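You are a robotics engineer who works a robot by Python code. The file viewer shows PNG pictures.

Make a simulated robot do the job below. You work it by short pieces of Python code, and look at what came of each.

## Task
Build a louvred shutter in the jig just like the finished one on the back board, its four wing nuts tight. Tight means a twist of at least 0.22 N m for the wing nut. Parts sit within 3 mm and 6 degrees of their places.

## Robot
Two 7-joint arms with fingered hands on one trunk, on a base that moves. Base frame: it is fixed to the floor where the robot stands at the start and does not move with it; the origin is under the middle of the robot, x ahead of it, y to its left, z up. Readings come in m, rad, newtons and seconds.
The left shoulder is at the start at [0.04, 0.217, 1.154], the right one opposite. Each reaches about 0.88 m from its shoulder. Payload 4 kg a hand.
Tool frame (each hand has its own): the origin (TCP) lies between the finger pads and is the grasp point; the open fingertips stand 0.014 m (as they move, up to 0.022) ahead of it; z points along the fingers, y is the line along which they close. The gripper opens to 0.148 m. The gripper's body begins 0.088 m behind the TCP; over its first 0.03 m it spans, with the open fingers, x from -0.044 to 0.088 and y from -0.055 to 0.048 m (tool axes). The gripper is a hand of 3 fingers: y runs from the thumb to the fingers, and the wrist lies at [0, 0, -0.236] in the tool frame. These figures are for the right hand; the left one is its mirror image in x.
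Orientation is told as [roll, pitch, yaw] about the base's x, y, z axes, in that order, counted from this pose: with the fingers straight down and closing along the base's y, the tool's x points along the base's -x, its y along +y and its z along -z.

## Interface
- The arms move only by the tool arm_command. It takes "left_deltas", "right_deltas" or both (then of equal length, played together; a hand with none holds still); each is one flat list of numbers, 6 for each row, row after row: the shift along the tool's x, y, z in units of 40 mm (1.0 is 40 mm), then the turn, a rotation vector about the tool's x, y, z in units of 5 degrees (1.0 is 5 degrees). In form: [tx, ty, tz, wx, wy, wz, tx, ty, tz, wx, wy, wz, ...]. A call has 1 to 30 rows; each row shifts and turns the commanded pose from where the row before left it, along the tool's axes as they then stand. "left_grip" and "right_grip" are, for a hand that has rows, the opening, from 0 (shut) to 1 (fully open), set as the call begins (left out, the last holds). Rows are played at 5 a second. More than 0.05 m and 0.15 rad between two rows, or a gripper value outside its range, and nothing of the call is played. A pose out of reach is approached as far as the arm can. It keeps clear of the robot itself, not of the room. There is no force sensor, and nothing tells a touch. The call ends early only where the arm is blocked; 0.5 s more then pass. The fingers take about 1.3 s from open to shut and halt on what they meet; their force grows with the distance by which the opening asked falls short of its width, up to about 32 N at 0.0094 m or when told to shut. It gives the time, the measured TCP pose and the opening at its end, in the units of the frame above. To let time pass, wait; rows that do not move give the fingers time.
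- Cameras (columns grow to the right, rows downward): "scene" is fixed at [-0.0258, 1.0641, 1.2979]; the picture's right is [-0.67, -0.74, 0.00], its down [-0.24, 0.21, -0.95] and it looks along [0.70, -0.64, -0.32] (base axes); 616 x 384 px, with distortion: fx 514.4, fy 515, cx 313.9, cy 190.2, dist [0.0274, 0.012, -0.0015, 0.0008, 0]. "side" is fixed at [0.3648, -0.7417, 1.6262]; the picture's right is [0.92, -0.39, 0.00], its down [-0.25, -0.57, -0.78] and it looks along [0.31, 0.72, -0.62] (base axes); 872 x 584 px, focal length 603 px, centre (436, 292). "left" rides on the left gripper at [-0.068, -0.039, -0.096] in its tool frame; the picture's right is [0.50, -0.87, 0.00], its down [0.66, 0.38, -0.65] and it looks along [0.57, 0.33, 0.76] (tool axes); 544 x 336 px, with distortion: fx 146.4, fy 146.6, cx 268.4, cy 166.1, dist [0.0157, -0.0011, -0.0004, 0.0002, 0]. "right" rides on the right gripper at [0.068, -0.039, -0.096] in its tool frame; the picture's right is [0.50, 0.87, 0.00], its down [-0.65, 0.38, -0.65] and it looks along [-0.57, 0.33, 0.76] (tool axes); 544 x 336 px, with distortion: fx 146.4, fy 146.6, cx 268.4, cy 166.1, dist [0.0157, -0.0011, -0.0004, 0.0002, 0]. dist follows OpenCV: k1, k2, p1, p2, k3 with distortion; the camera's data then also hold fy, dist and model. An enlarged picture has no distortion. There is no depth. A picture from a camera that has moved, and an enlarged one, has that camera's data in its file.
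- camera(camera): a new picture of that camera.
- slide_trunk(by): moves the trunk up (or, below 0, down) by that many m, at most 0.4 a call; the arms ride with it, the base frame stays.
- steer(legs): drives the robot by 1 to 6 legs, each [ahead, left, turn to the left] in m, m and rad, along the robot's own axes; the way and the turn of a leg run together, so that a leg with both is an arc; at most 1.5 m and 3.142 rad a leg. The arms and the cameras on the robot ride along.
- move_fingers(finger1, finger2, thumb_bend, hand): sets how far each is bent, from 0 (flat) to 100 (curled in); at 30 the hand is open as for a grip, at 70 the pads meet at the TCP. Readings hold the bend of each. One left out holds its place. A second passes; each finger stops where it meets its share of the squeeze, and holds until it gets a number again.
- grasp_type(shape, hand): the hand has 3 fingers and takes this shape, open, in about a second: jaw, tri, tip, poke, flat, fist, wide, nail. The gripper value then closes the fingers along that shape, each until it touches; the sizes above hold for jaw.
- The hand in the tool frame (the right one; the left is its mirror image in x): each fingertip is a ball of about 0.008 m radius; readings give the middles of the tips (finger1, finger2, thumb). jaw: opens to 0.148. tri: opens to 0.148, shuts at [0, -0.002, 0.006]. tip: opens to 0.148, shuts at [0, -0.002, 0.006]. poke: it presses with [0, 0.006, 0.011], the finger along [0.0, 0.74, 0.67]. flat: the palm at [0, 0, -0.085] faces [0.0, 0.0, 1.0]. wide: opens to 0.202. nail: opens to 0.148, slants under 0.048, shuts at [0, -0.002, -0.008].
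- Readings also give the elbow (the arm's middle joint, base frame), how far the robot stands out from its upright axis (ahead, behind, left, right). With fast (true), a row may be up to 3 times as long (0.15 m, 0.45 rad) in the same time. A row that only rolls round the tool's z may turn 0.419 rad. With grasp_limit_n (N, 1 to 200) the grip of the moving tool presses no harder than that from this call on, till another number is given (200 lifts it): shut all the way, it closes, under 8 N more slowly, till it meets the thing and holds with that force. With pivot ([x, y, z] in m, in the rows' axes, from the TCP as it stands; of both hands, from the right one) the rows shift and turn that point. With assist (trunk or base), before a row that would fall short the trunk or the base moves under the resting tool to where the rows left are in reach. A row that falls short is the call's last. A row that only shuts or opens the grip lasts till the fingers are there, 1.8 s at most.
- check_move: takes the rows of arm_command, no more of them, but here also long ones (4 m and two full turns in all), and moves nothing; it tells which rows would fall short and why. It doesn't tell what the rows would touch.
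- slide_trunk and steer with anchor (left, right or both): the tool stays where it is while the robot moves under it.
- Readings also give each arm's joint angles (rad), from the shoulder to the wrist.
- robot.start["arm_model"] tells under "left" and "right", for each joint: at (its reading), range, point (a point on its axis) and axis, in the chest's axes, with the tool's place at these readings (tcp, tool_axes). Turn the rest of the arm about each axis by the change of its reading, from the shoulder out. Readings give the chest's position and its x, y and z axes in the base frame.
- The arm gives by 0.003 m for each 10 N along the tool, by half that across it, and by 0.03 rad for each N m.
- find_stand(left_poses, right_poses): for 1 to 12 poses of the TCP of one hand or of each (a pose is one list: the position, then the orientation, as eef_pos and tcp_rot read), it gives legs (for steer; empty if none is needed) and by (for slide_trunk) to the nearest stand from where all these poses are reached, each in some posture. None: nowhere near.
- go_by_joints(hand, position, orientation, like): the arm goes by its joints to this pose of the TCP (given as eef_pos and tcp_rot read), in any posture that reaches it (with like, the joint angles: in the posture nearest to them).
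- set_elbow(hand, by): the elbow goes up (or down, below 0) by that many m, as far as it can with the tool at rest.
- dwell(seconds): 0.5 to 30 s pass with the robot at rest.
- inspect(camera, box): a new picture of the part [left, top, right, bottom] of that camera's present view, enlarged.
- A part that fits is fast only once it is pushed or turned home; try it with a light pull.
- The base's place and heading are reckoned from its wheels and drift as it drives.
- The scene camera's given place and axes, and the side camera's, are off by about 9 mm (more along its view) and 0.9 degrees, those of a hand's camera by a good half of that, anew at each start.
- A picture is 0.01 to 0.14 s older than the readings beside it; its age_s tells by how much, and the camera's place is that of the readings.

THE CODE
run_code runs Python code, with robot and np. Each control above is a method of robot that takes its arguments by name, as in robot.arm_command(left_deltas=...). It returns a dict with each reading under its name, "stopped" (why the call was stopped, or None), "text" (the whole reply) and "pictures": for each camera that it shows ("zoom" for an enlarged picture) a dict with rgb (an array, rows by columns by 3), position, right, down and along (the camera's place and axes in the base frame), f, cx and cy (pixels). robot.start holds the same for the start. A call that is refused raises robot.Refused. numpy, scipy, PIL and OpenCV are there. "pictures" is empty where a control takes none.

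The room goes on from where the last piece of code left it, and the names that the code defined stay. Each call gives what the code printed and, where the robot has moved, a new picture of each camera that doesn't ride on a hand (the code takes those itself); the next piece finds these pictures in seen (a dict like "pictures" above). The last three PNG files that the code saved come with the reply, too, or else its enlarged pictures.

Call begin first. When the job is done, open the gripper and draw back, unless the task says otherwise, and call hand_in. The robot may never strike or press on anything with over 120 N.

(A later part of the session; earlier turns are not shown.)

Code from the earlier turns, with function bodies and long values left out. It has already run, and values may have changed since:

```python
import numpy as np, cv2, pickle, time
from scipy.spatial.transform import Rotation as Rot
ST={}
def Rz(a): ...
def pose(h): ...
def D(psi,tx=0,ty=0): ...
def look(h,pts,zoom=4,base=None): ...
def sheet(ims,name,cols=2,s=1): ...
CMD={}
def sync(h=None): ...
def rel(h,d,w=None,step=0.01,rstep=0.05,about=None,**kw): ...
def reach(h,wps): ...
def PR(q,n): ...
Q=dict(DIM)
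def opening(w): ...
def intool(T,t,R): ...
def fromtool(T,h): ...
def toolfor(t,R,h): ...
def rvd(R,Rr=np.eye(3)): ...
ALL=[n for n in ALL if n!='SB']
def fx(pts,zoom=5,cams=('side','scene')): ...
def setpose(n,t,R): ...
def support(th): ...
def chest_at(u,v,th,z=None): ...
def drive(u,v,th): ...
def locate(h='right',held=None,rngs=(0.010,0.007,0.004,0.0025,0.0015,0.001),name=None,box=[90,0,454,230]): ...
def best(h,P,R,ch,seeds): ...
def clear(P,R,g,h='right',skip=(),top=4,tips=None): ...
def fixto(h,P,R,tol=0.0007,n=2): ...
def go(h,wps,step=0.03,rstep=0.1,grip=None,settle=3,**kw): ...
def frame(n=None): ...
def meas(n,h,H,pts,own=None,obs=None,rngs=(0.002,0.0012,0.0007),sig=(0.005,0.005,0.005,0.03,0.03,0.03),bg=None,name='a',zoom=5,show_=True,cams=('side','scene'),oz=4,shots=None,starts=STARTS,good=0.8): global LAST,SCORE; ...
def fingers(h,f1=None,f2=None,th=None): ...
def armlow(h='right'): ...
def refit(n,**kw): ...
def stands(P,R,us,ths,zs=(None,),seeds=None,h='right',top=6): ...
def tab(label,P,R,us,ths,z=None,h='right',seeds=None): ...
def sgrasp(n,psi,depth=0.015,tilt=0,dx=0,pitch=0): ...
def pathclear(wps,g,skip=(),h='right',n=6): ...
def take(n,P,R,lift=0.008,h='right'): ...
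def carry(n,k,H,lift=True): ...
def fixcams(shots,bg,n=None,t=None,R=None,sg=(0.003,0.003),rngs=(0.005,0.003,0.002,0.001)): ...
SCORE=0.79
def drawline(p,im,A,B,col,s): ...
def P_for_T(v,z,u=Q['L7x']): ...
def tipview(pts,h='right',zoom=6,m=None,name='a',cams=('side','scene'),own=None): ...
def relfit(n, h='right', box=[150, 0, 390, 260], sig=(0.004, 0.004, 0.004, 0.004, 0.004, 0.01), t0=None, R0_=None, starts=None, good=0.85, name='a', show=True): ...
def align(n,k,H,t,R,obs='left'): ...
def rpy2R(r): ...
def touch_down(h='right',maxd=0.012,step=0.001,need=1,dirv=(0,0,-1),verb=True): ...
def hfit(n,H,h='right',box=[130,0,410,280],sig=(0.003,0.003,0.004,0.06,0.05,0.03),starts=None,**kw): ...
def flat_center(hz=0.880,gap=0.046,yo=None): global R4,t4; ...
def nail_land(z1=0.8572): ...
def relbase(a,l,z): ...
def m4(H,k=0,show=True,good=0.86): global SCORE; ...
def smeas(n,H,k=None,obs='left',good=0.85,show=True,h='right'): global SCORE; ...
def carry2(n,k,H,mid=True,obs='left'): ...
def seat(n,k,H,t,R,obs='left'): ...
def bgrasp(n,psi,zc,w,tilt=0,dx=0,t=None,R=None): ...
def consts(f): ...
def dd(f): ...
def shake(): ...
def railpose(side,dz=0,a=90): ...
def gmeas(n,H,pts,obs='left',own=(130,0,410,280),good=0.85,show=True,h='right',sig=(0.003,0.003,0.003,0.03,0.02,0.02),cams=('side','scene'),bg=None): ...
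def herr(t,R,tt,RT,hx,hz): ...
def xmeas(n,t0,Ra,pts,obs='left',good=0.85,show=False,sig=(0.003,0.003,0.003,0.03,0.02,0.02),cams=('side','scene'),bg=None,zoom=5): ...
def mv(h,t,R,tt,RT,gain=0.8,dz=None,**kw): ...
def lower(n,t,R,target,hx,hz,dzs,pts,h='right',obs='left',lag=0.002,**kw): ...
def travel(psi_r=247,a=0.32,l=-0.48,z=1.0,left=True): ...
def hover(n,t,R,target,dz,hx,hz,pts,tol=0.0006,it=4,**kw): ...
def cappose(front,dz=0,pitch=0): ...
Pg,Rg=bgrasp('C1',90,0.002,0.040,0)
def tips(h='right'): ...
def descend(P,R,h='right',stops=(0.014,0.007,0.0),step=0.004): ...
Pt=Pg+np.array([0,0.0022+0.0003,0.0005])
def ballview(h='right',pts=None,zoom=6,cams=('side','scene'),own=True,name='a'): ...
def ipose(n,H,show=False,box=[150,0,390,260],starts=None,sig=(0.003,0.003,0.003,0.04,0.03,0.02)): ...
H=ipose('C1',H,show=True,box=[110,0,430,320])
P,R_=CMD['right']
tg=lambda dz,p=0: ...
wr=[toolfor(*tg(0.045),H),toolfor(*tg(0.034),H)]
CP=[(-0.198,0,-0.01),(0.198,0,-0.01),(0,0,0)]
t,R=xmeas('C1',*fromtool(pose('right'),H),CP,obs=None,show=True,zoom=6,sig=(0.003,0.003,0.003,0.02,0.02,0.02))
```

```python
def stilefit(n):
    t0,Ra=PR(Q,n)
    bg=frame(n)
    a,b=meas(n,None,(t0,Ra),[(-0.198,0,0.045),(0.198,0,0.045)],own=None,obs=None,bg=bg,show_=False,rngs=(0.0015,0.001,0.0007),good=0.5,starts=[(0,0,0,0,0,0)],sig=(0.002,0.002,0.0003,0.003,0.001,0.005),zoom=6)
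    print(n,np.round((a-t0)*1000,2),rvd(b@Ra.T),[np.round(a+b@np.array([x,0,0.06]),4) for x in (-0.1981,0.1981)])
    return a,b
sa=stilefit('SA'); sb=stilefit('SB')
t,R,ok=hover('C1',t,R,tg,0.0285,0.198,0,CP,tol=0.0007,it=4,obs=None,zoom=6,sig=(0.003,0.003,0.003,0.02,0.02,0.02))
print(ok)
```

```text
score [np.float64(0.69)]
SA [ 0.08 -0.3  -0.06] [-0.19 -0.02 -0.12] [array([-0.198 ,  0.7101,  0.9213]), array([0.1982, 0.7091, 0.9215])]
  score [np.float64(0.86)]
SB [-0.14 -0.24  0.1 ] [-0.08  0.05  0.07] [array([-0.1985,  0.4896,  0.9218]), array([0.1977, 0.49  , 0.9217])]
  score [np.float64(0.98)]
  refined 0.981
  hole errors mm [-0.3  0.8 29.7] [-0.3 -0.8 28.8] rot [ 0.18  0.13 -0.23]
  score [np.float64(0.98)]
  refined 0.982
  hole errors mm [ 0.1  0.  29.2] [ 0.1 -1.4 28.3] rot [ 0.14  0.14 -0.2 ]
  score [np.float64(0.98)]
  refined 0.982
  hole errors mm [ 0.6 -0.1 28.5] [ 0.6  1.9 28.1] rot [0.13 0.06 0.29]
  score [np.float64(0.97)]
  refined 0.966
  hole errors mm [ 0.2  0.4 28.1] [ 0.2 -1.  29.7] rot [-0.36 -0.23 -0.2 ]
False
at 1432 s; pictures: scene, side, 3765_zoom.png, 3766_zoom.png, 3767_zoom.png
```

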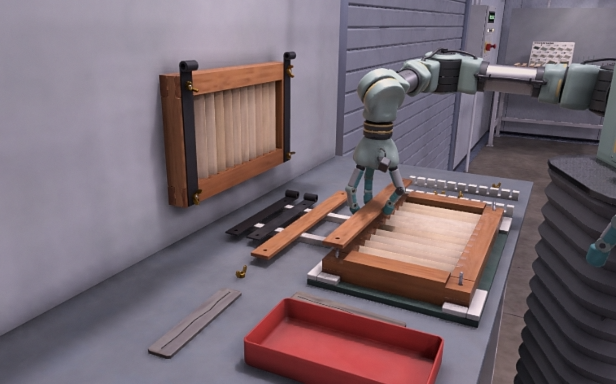

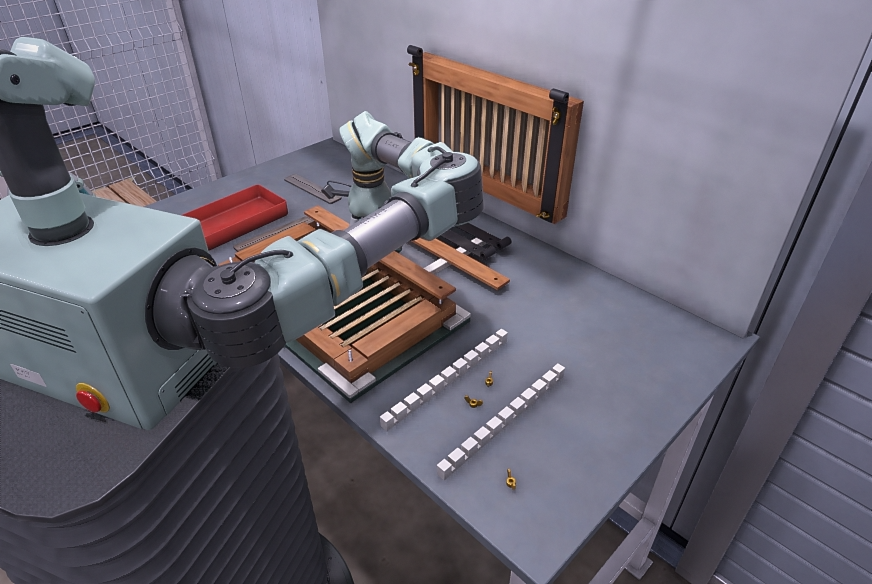

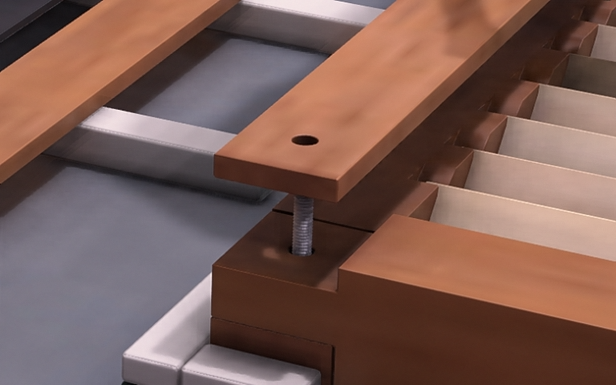

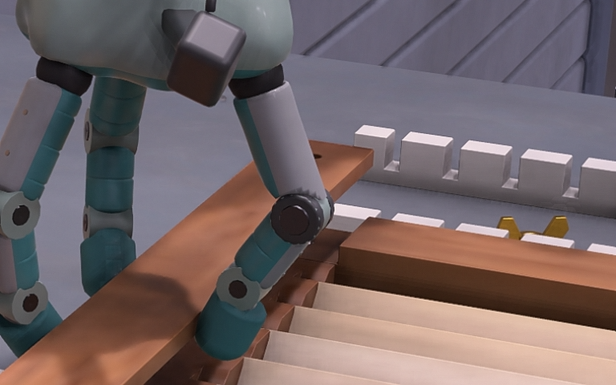

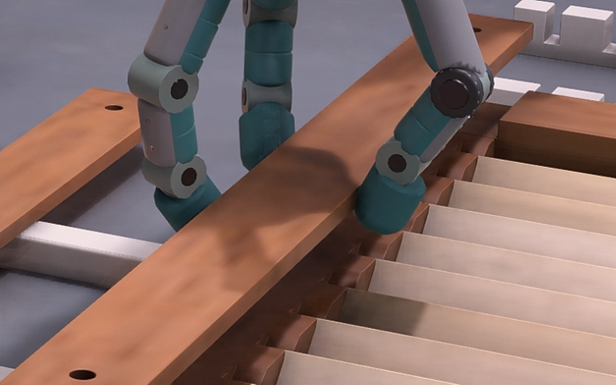

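```python
KC=dict(obs=None,zoom=6,sig=(0.003,0.003,0.003,0.02,0.02,0.02))
def down(n,t,R,d,pts,target,hx,hz=0,dxy=(0,0),w=None,step=0.0015,show=False,**kw):
    Hm=intool(pose('right'),t,R)
    rel('right',(dxy[0],dxy[1],-d),w=w,about=t if w is not None else None,step=step,settle=3)
    tp,Rp=fromtool(pose('right'),Hm)
    t,R=xmeas(n,tp,Rp,pts,show=show,**kw)
    e=herr(t,R,*target(0),hx,hz); print('  pred z %.1f'%((tp[2]-target(0)[0][2])*1000),tips().tolist())
    return t,R,e
t,R,e=down('C1',t,R,0.007,CP,tg,0.198,show=True,**KC)
```

```text
score [np.float64(0.98)]
  refined 0.984
  hole errors mm [-0.2  0.3 21. ] [-0.2 -1.  22.7] rot [-0.33 -0.24 -0.19]
  pred z 22.3 [[0.033, 0.0205, 0.0064], [-0.0326, 0.0198, 0.0062], [0.0, -0.0322, 0.0059]]
at 1434 s; pictures: scene, side, a.png
```

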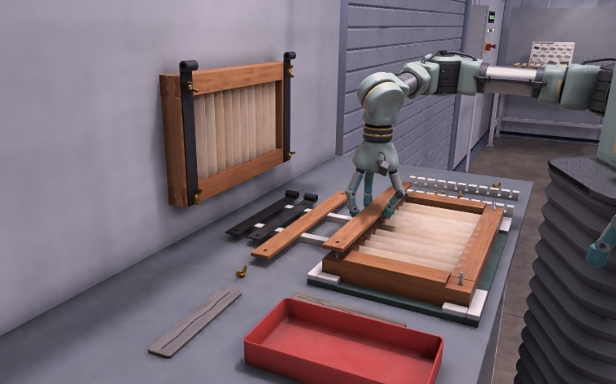

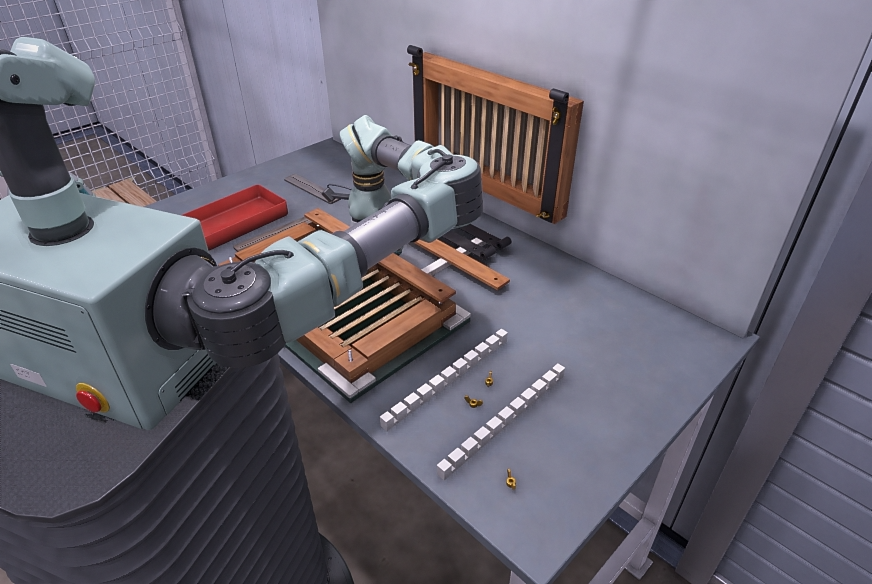

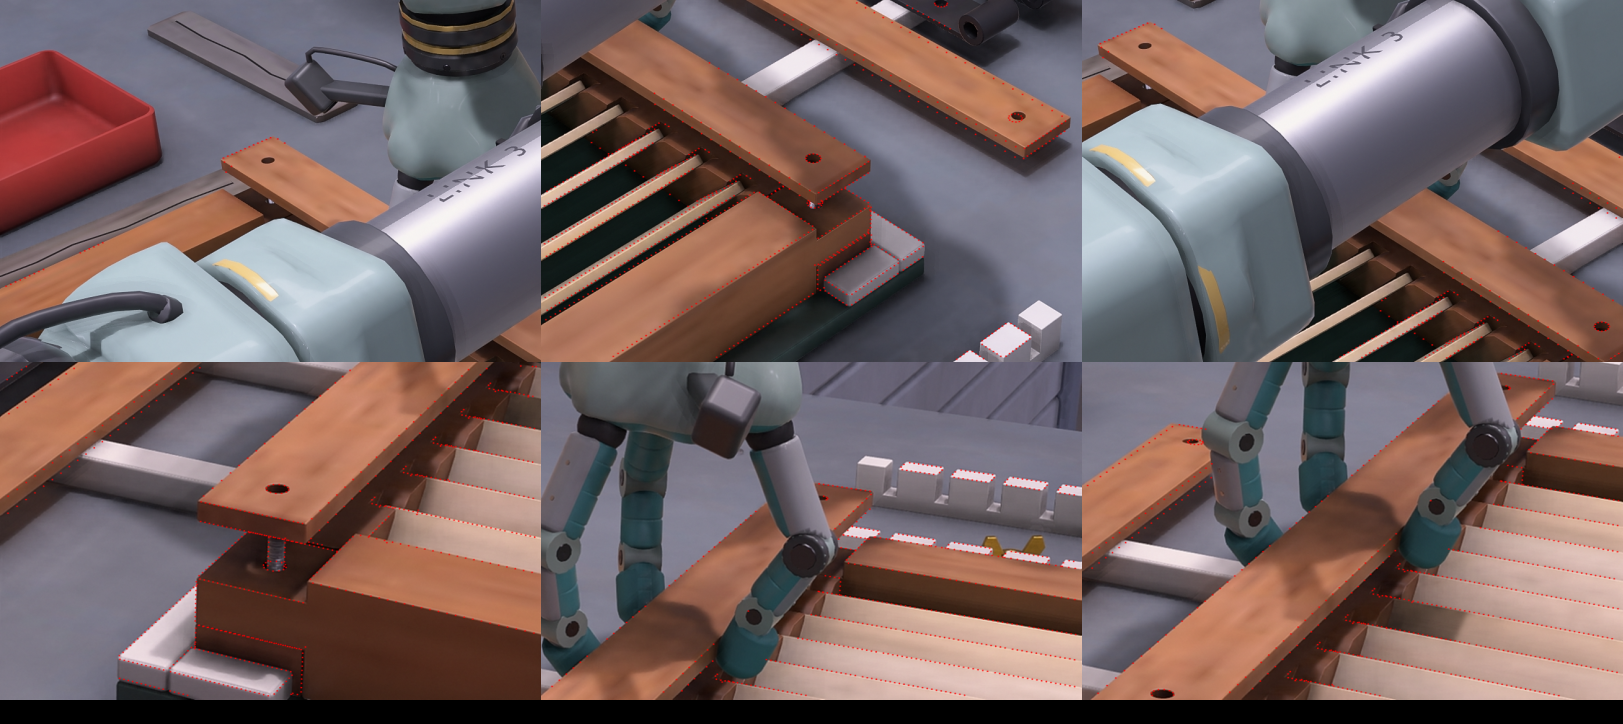

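```python
t,R,e=down('C1',t,R,0.009,CP,tg,0.198,dxy=(0,0.0008),**KC)
if abs(e[0,2]-e[1,2])<0.004:
    t,R,e=down('C1',t,R,e[:,2].mean()-0.0072,CP,tg,0.198,dxy=(0,0.0003),show=True,**KC)
```

```text
score [np.float64(0.96)]
  refined 0.963
  hole errors mm [-0.4  1.  12.3] [-0.4  0.3 13.7] rot [-0.3  -0.19 -0.1 ]
  pred z 13.2 [[0.0329, 0.0188, 0.0062], [-0.0326, 0.0198, 0.0062], [0.0, -0.0322, 0.0059]]
  score [np.float64(0.94)]
  refined 0.938
  hole errors mm [-0.2  1.   6.7] [-0.2  0.5  8.2] rot [-0.35 -0.22 -0.07]
  pred z 6.6 [[0.0329, 0.0188, 0.0062], [-0.0326, 0.0198, 0.0062], [0.0, -0.0322, 0.0059]]
at 1437 s; pictures: scene, side, a.png
```

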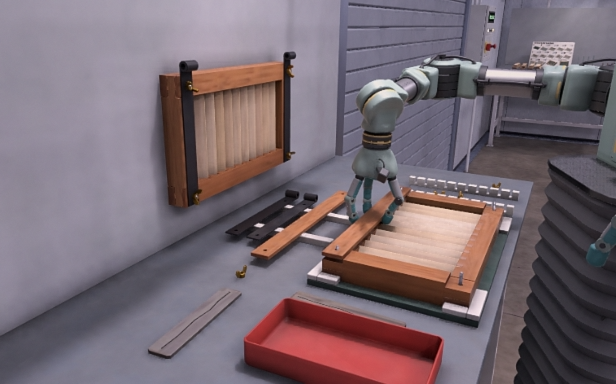

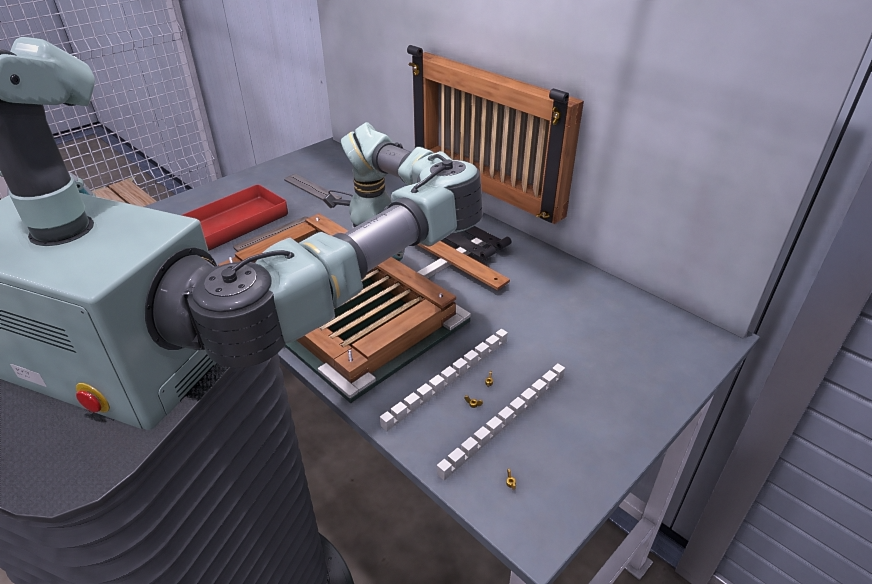

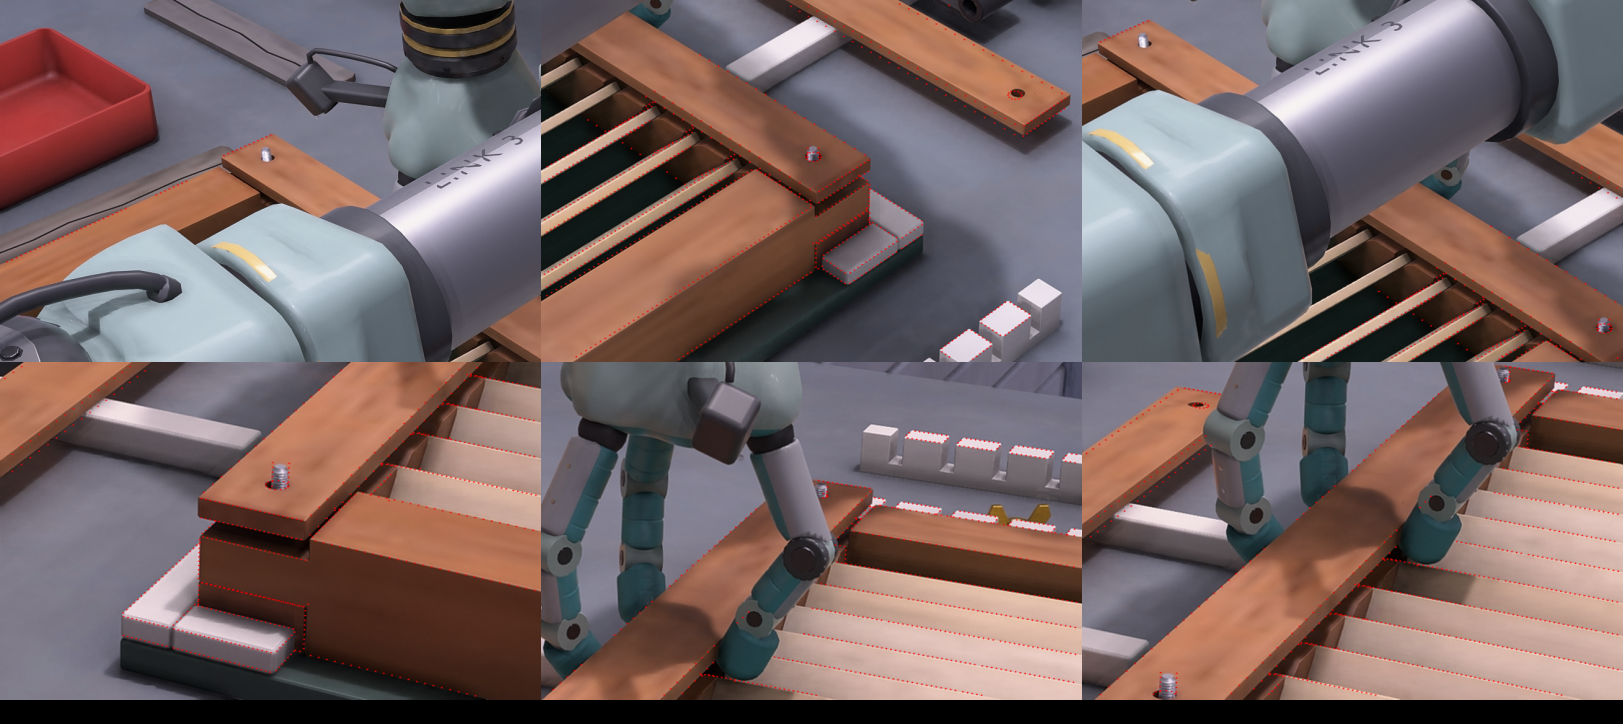

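```python
fingers('right',49,49,None)
fingers('right',None,None,52.5)
rel('right',(0,0,0.06),step=0.008)
t,R=xmeas('C1',*tg(0),CP,show=True,**KC)
e=herr(t,R,*tg(0),0.198,0)
```

```text
fingers [49.0, 49.0, 57.0] [[40.6, 23.3, 6.5], [-39.7, 24.3, 7.0], [-0.2, -31.1, 6.5]]
fingers [49.0, 49.0, 53.0] [[40.6, 23.3, 6.5], [-40.5, 22.5, 6.0], [0.4, -39.1, 6.2]]
  score [np.float64(0.94)]
  refined 0.944
  hole errors mm [-0.   1.2  0.5] [-0.   0.7  0.6] rot [-0.24 -0.01 -0.08]
at 1442 s; pictures: scene, side, a.png
```

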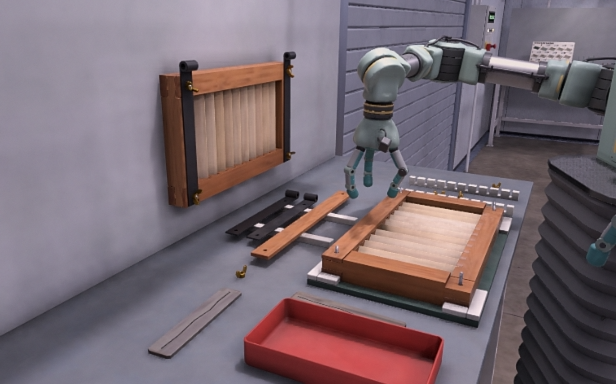

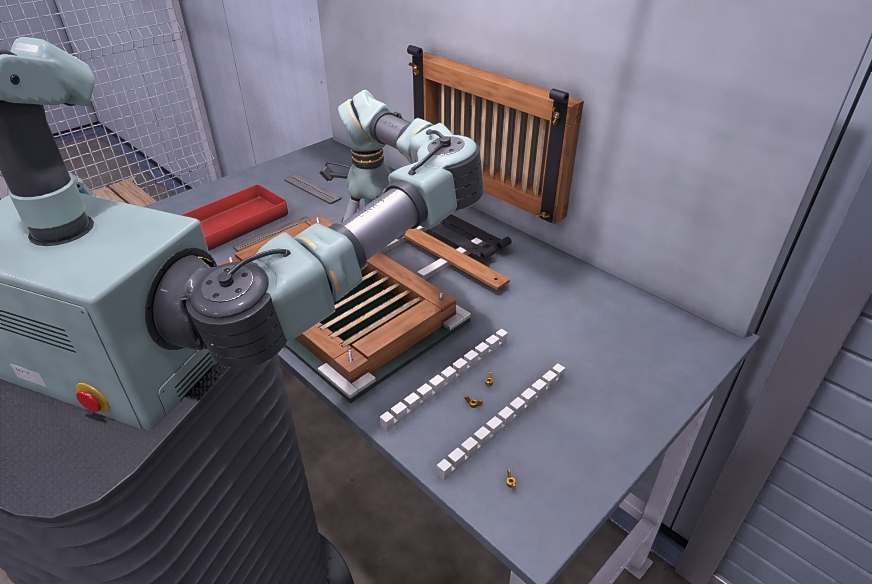

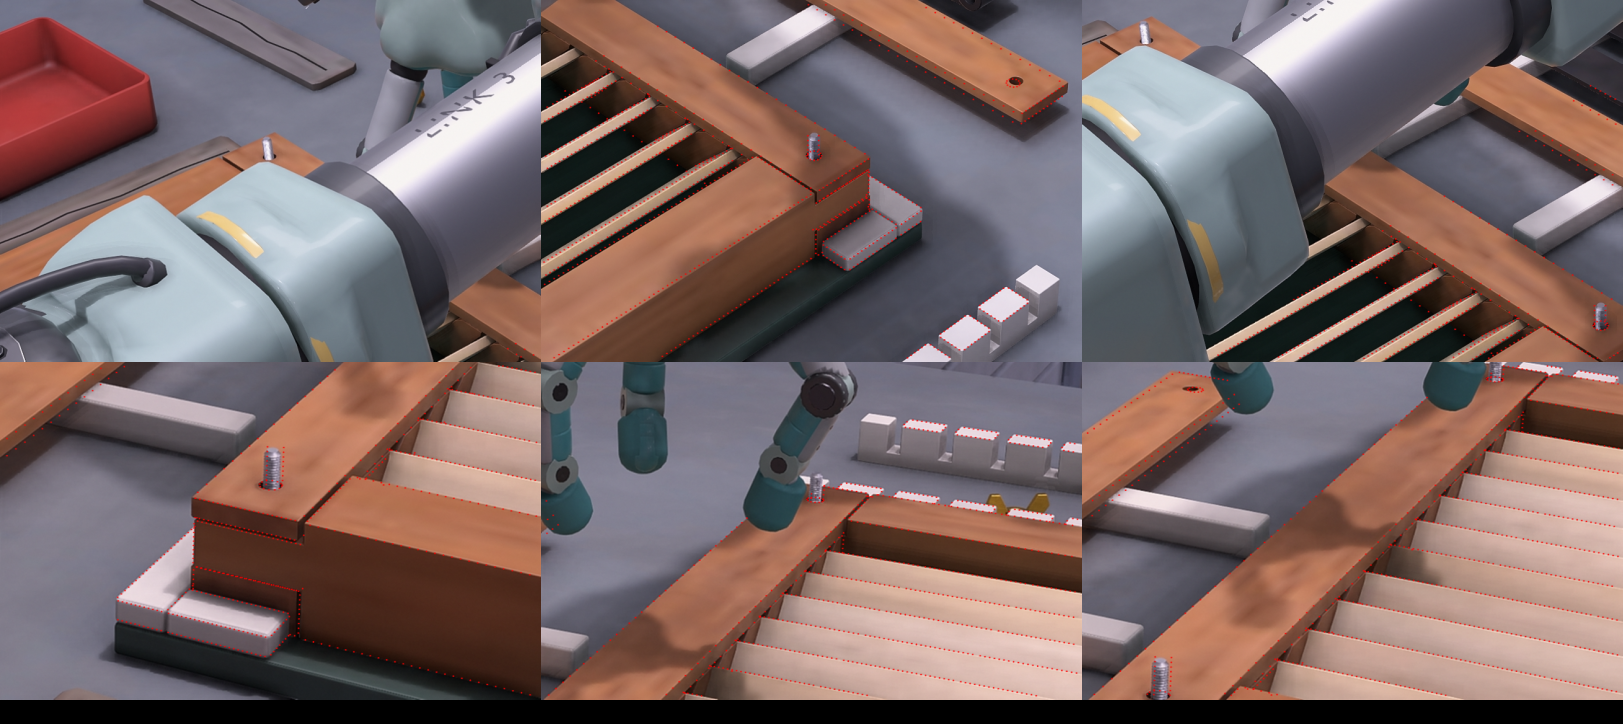

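```python
setpose('C1',t,R)
def refix(n,pts,sig=(0.004,0.004,0.0003,0.002,0.002,0.02),**kw):
    t0,Ra=PR(Q,n)
    t,R=xmeas(n,t0,Ra,pts,obs=None,zoom=6,sig=sig,**kw)
    print(n,np.round(t,4),rvd(R),'moved',np.round((t-t0)*1000,1)); return t,R
t,R=refix('C2',CP); setpose('C2',np.array([t[0],t[1],0.8653]),Rz(np.arctan2(R[1,0],R[0,0])))
Pg,Rg=bgrasp('C2',90,0.002,0.040,0)
Hn=intool((Pg,Rg),*PR(Q,'C2'))
print(clear(Pg,Rg,opening(0.046)))
tab('pick C2',Pg,Rg,[-0.1,0,0.05,0.1],[25,30,35,45])
Pp,Rp=toolfor(*cappose(1,0.02),Hn)
dd(tab); dd(chest_at)
```

```text
score [np.float64(0.97)]
  refined 0.97
C2 [0.0051 0.8662 0.8653] [-0.02 -0.01  0.21] moved [-0.   1.9  0.1]
[('C2', 2.3), ('P1', 3.1), ('bench', 9.5), ('P2', 52.9)]
pick C2  cols th [25, 30, 35, 45]
  u -0.1 0.07/1.00  0.13/1.12  0.17/1.23  0.22/1.41
  u 0 0.11/0.81  0.21/0.97  0.28/1.11  0.37/1.34
  u 0.05 0.07/0.62  0.20/0.84  0.29/1.00  0.41/1.26
  u 0.1    --      0.12/0.61  0.26/0.84  0.43/1.15
tab seeds np array|self ST h '_joint angles' + () =>seeds; print label ' cols th' ths () us =>u; =>row; ths =>th; best h, P R chest_at u 0.41 support th () - th, z () seeds () =>b; row append|self b '   --    ' '%.2f/%.2f' b 0 b 1 3 % () print '  u' u '  ' join|self row () ()
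chest_at z chestW () 0 2 z =>z; Rz rad th 90 + () () =>R; np array|self u, v z () R (0.007, 0, 0) @ + R
at 1442 s; pictures: 3805_zoom.png, 3806_zoom.png, 3807_zoom.png
```

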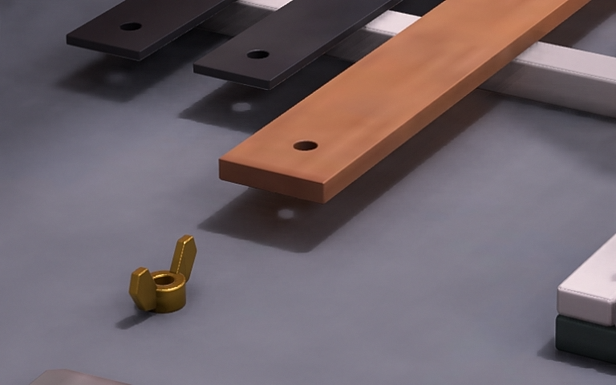

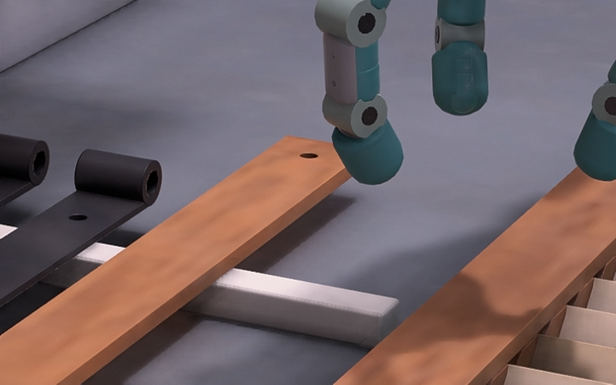

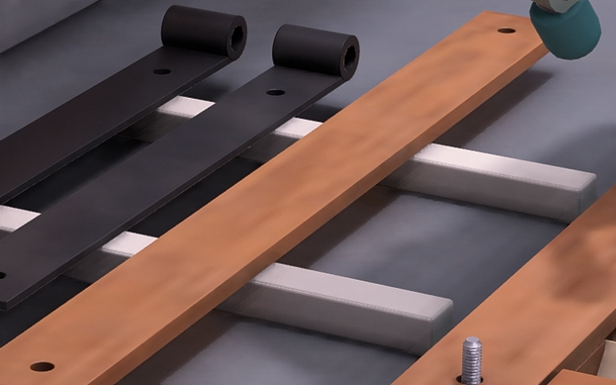

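```python
sync()
P,R_=CMD['right']
go('right',[(np.array([0.12,0.72,0.99]),D(75))])
drive(0.1,0.41-support(45),45)
go('right',[(np.array([0.0,0.78,1.0]),D(90))])
_=locate('right')
fingers('right',54.2,54.2,49)
Pg,Rg=bgrasp('C2',90,0.002,0.040,0)
print(reach('right',[(Pg,Rg)]))
go('right',[(Pg+np.array([0,0.002,0.03]),Rg)],step=0.015)
fixto('right',Pg+np.array([0,0.002,0.03]),Rg,n=1)
print(ST['right_elbow'],ST['right_joint angles'])
t,R,T=relfit('C2',box=[110,0,430,300],show=False)
d=t-PR(Q,'C2')[0]
Pt=Pg+np.array([0,0.0012+d[1],0.5*d[2]])
ok=descend(Pt,Rg)
ballview()
```

```text
base [ 0.102  0.159 44.765] None []
locate n 1614 med 0.11 shift [-0.93  0.43  0.01] base [ 0.1006  0.1593 44.7723]
fingers [54.0, 54.0, 49.0] [[32.7, 19.8, 5.8], [-33.2, 19.1, 6.6], [0.0, -47.5, 5.4]]
(True, 'every row is in reach')
fixto [-0.6  0.1  0.6] [-1.  -5.   3.4]
[0.7299, 0.0484, 1.1756] [1.621, 0.871, -1.775, 1.131, -1.993, 1.714, -2.637]
  relfit [0.89] [ 1.1 -1.1 -1.2] [ 0.   -0.14 -0.2 ]
  at 0.014 [-0.9  0.2  1.5] 
  at 0.007 [ 0.3  1.7 -1.7] 
  at 0.0 [-1.  -0.4  0.8]
at 1457 s; pictures: scene, side, a.png
```

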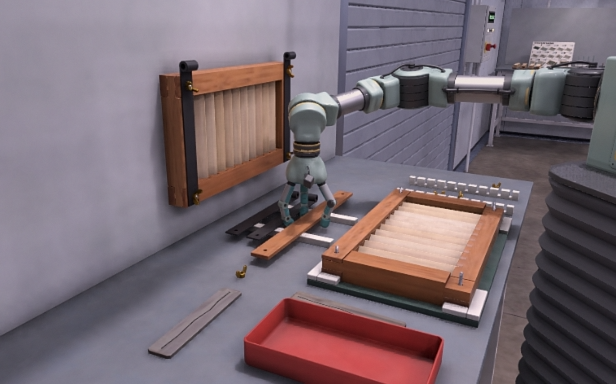

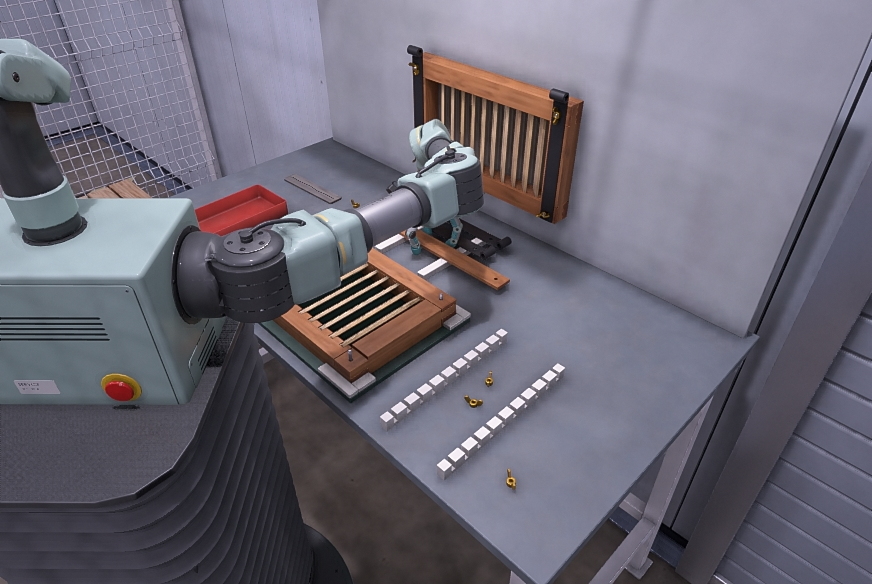

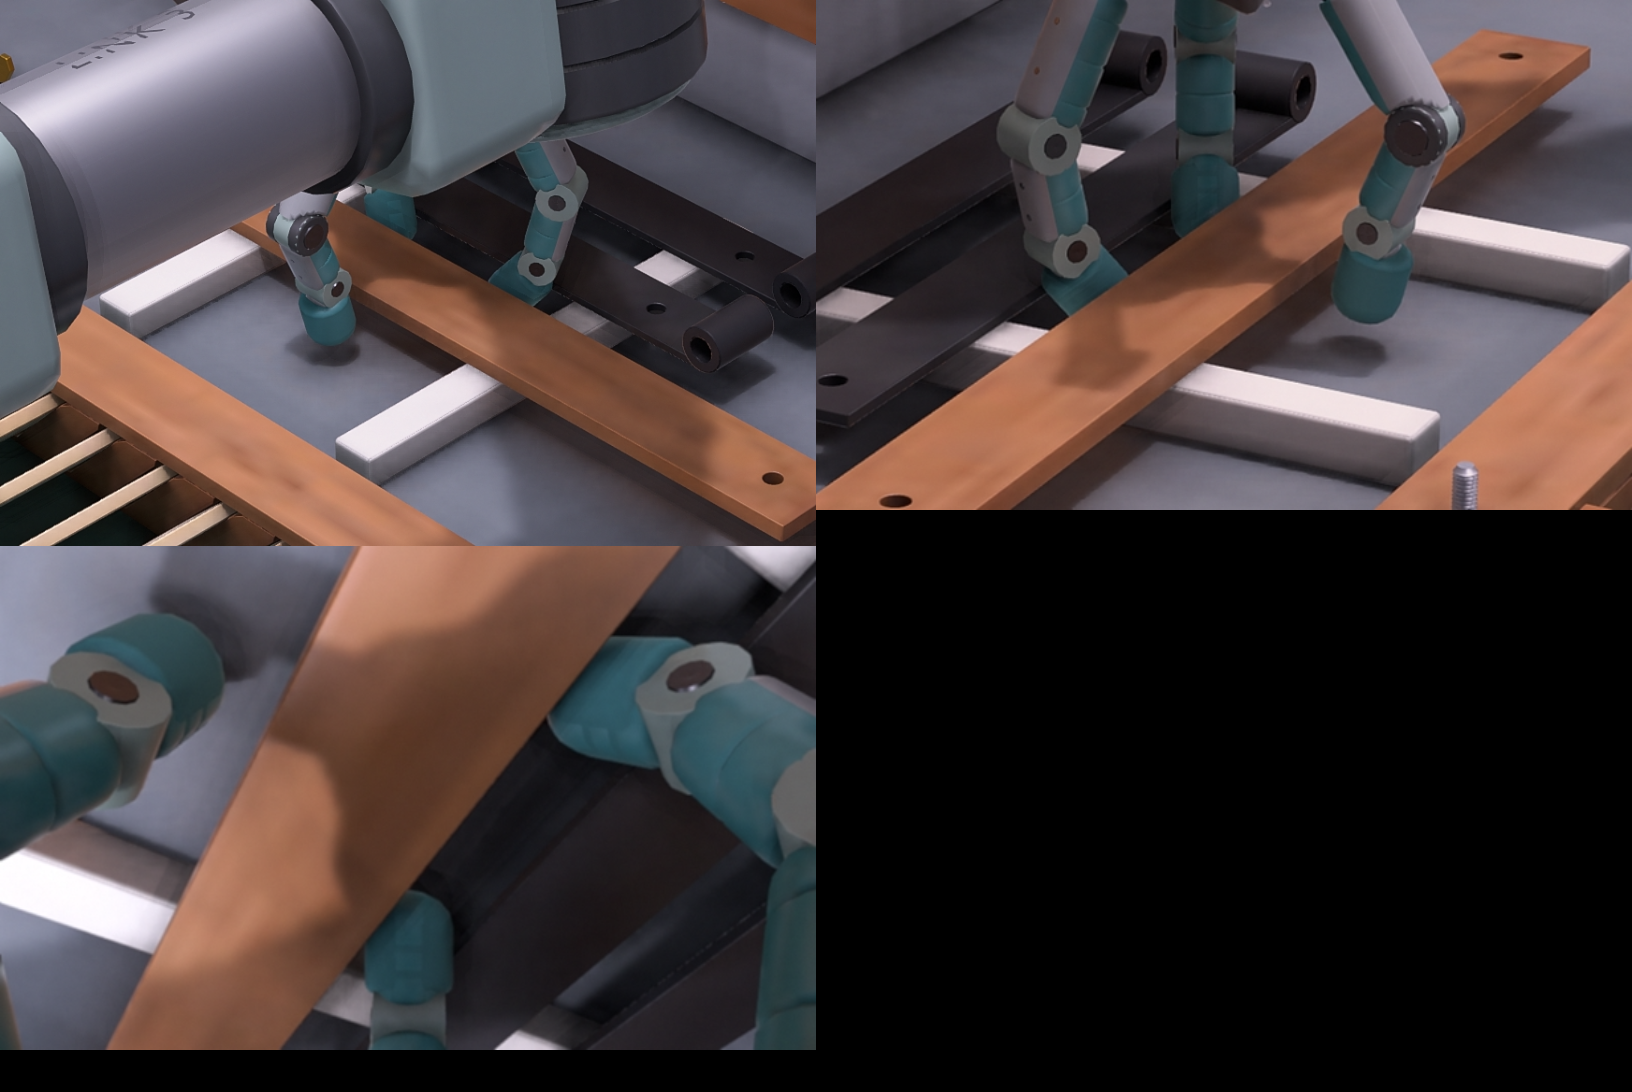

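```python
rel('right',(0.001,-0.001,-0.0003))
fingers('right',None,None,53)
rel('right',(0,-0.0015,0))
fingers('right',None,None,57.5)
ALL.remove('C2')
rel('right',(0,0,0.014),step=0.003)
H=(np.array([0,-0.0065,0.008]),np.diag([-1,1,-1.]))
H=ipose('C2',H,show=True,box=[110,0,430,320])
```

```text
fingers [54.0, 54.0, 53.0] [[32.7, 19.8, 5.8], [-33.2, 19.1, 6.6], [0.2, -40.4, 6.2]]
fingers [54.0, 54.0, 57.0] [[34.1, 19.5, 6.2], [-33.1, 20.2, 5.6], [-0.3, -32.0, 6.4]]
  relfit [0.88] [-3.3  0.8  0.2] [ 2.36 -0.47  0.19]
   H [ 4.1 -6.1  8.7] [-2.41 -0.6  -0.1 ] [[0.0335, 0.0192, 0.0048], [-0.0319, 0.0198, 0.0066], [-0.0003, -0.032, 0.0064]]
at 1463 s; pictures: scene, side, a.png
```

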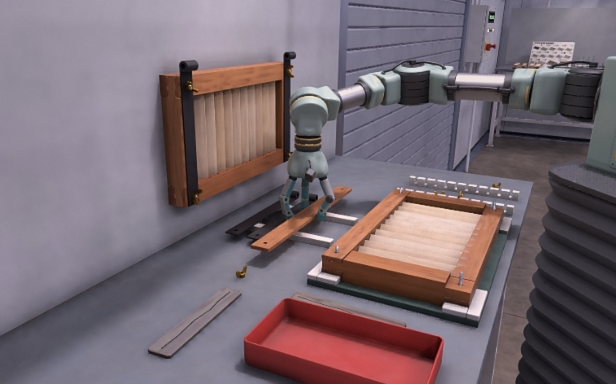

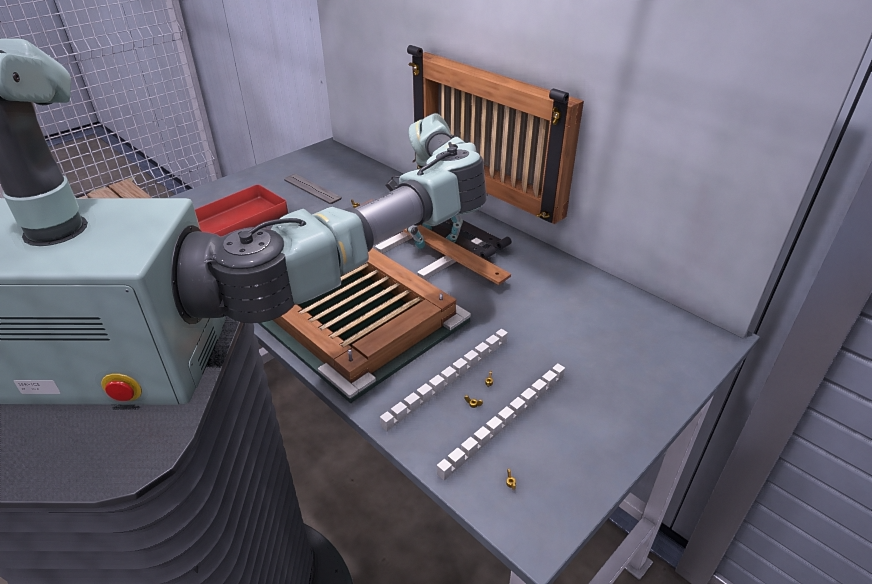

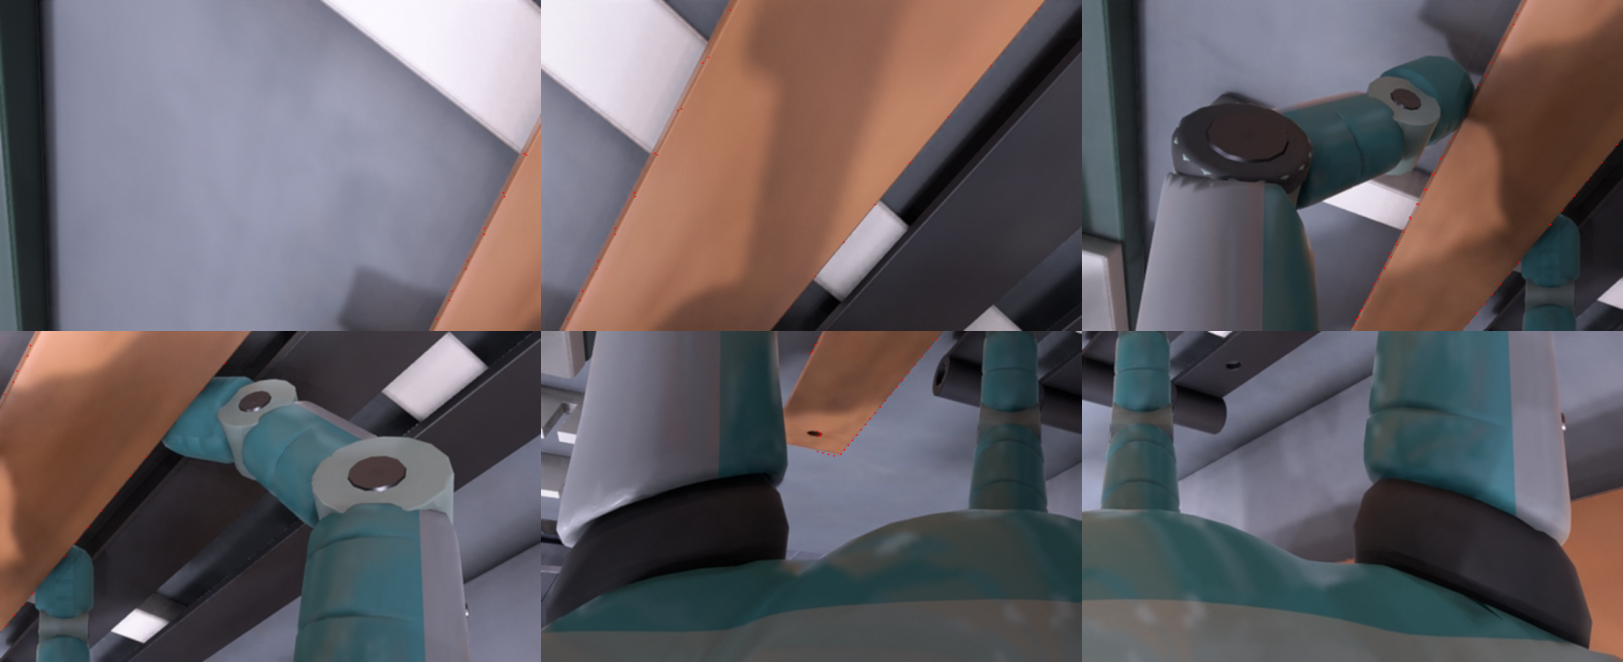

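```python
H=(np.array([0.001,-0.0063,0.0085]),np.diag([-1,1,-1.]))
tg=lambda dz,p=0:cappose(1,dz,p)
Pp,Rp=toolfor(*tg(0.02),H)
for (u,v,th) in [(0.08,0.09,20),(0.0,0.06,15),(-0.1,0.04,10),(0.05,0.03,25),(-0.15,0.0,15)]:
    b=best('right',Pp,Rp,chest_at(u,v,th),[np.array(ST['right_joint angles'])]); print((u,v,th),b and (round(b[0],2),np.round(b[1],2)))
P,R_=CMD['right']
go('right',[(P+np.array([0,-0.01,0.075]),R_)],step=0.008,settle=0)
go('right',[(np.array([-0.13,0.72,0.965]),D(105))],step=0.012,rstep=0.04)
print(tips())
```

```text
(0.08, 0.09, 20) (np.float64(0.48), array([ 1.75,  0.41, -1.83,  2.03, -1.97,  1.59, -1.67]))
(0.0, 0.06, 15) (np.float64(0.46), array([ 1.75,  0.55, -1.84,  2.05, -1.99,  1.61, -1.88]))
(-0.1, 0.04, 10) (np.float64(0.46), array([ 1.76,  0.72, -1.85,  2.06, -2.01,  1.63, -2.14]))
(0.05, 0.03, 25) (np.float64(0.52), array([ 1.74,  0.64, -1.83,  2.  , -2.  ,  1.64, -1.86]))
(-0.15, 0.0, 15) (np.float64(0.5), array([ 1.76,  0.95, -1.86,  2.01, -2.04,  1.69, -2.35]))
[[ 0.0335  0.0192  0.0048]
 [-0.0319  0.0198  0.0066]
 [-0.0003 -0.032   0.0064]]
at 1469 s; pictures: scene, side
```

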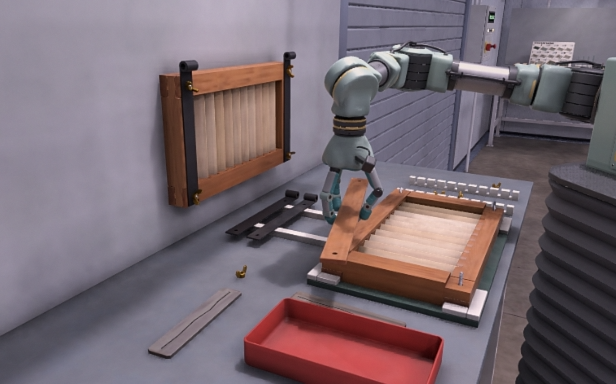

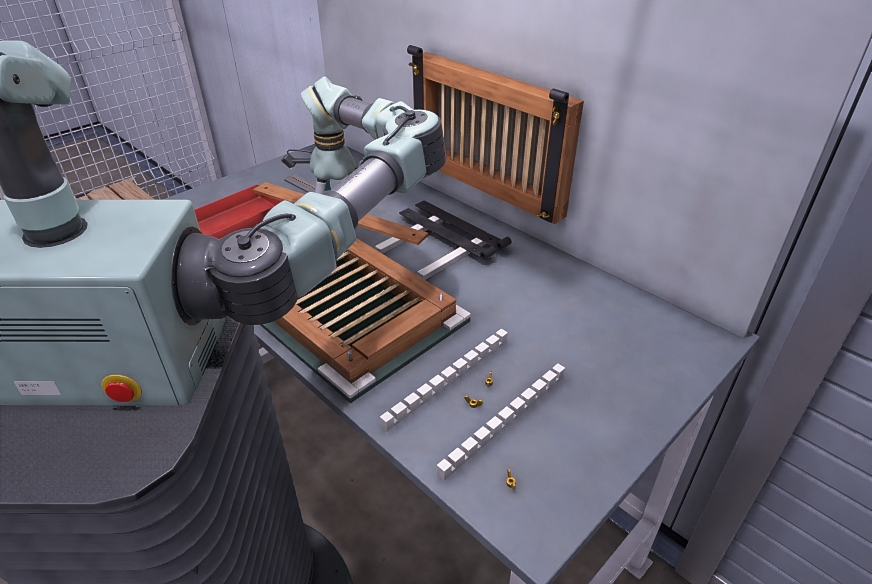

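```python
drive(0.05,0.03,25)
_=locate('right',held=('C2','right',H))
sync()
wr=[toolfor(*tg(0.055),H),toolfor(*tg(0.036),H)]
print(reach('right',wr))
go('right',wr,step=0.01,rstep=0.05,settle=4)
t,R=xmeas('C2',*fromtool(pose('right'),H),CP,show=True,**KC)
e=herr(t,R,*tg(0),0.198,0); print(tips())
sb=stilefit('SB')
```

```text
base [ 0.044  0.028 24.891] None []
locate n 934 med 0.12 shift [1.3  1.66 0.07] base [ 0.045   0.03   24.9656]
(True, 'every row is in reach')
  score [np.float64(0.83)]
  refined 0.954
  hole errors mm [-0.  -1.  38.1] [-0.   1.  38.9] rot [-0.51 -0.12  0.29]
[[ 0.0335  0.0192  0.0048]
 [-0.0319  0.0198  0.0066]
 [-0.0003 -0.032   0.0064]]
  score [np.float64(0.63)]
SB [ 0.04 -0.23 -0.16] [-0.08  0.01  0.06] [array([-0.1983,  0.4897,  0.9214]), array([0.1979, 0.4899, 0.9216])]
at 1477 s; pictures: scene, side, a.png
```

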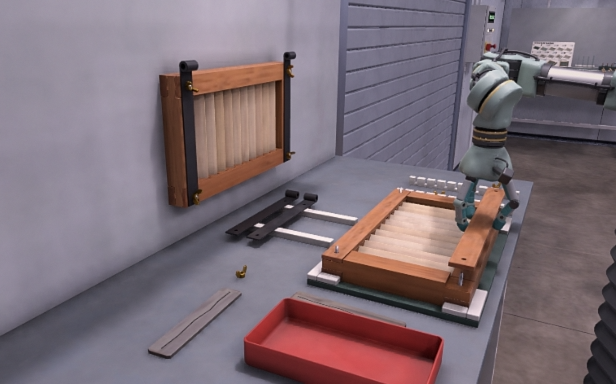

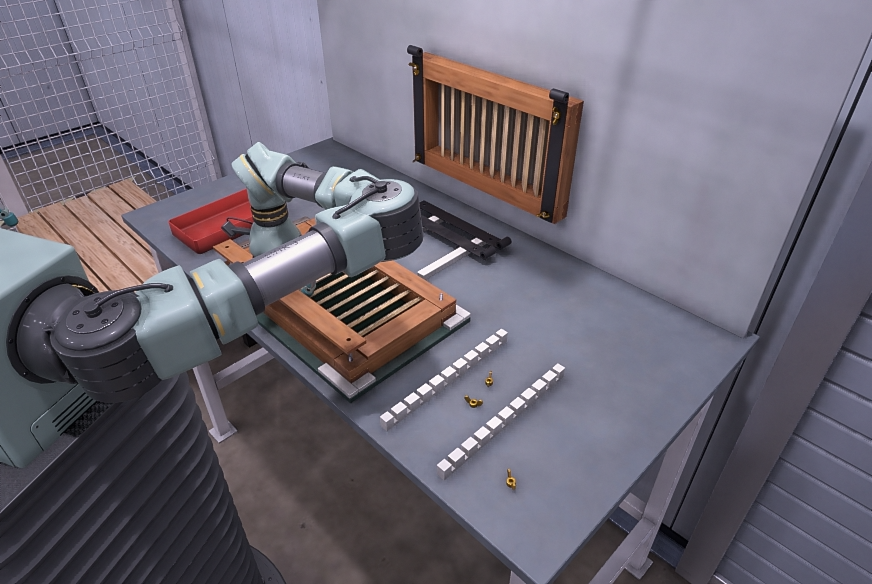

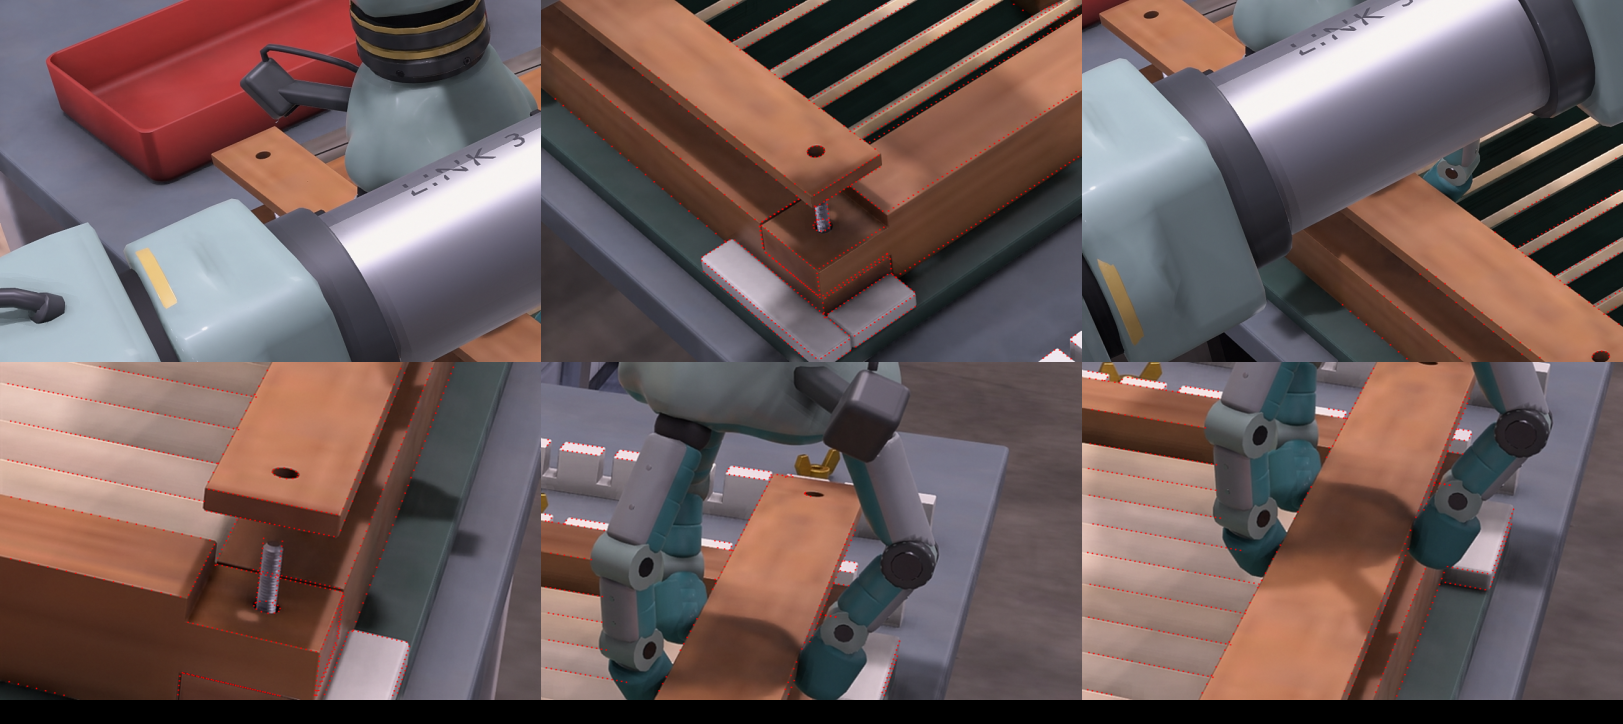

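```python
def hover2(n,t,R,target,dz,hx,hz,pts,tol=0.0007,it=6,gw=0.45,**kw):
    for i in range(it):
        tt,RT=target(dz)
        Hm=intool(pose('right'),t,R)
        w=Rot.from_matrix(RT@R.T).as_rotvec()*gw
        d=(tt-t)*np.array([0.8,0.8,1.0])
        rel('right',d,w,about=t,step=0.004,settle=4)
        t,R=xmeas(n,*fromtool(pose('right'),Hm),pts,**kw)
        e=herr(t,R,*target(0),hx,hz)
        if np.hypot(e[:,0],e[:,1]).max()<tol and SCORE>0.75: return t,R,True
    return t,R,False
t,R,ok=hover2('C2',t,R,tg,0.0285,0.198,0,CP,**KC)
print(ok)
if ok:
    t,R,e=down('C2',t,R,0.007,CP,tg,0.198,show=True,**KC)
```

```text
score [np.float64(0.96)]
  refined 0.961
  hole errors mm [ 0.1 -0.5 28. ] [ 0.1  1.3 27.9] rot [-0.12  0.01  0.26]
  score [np.float64(0.96)]
  refined 0.958
  hole errors mm [-0.6 -1.7 28.9] [-0.6  0.2 28.4] rot [-0.04  0.07  0.28]
  score [np.float64(0.96)]
  refined 0.96
  hole errors mm [ 0.3 -1.1 28.5] [ 0.2  0.9 27.8] rot [-0.09  0.09  0.29]
  score [np.float64(0.96)]
  refined 0.961
  hole errors mm [ 0.1 -0.1 29.1] [ 0.1  1.9 28.8] rot [-0.01  0.04  0.29]
  score [np.float64(0.96)]
  refined 0.958
  hole errors mm [-0.6  0.4 28.5] [-0.6 -0.9 28.3] rot [ 0.02  0.03 -0.18]
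  score [np.float64(0.96)]
  refined 0.957
  hole errors mm [ 0.6  0.5 28.7] [ 0.6 -0.9 28.9] rot [-0.11 -0.02 -0.21]
False
at 1484 s; pictures: scene, side, 3921_zoom.png, 3922_zoom.png, 3923_zoom.png
```

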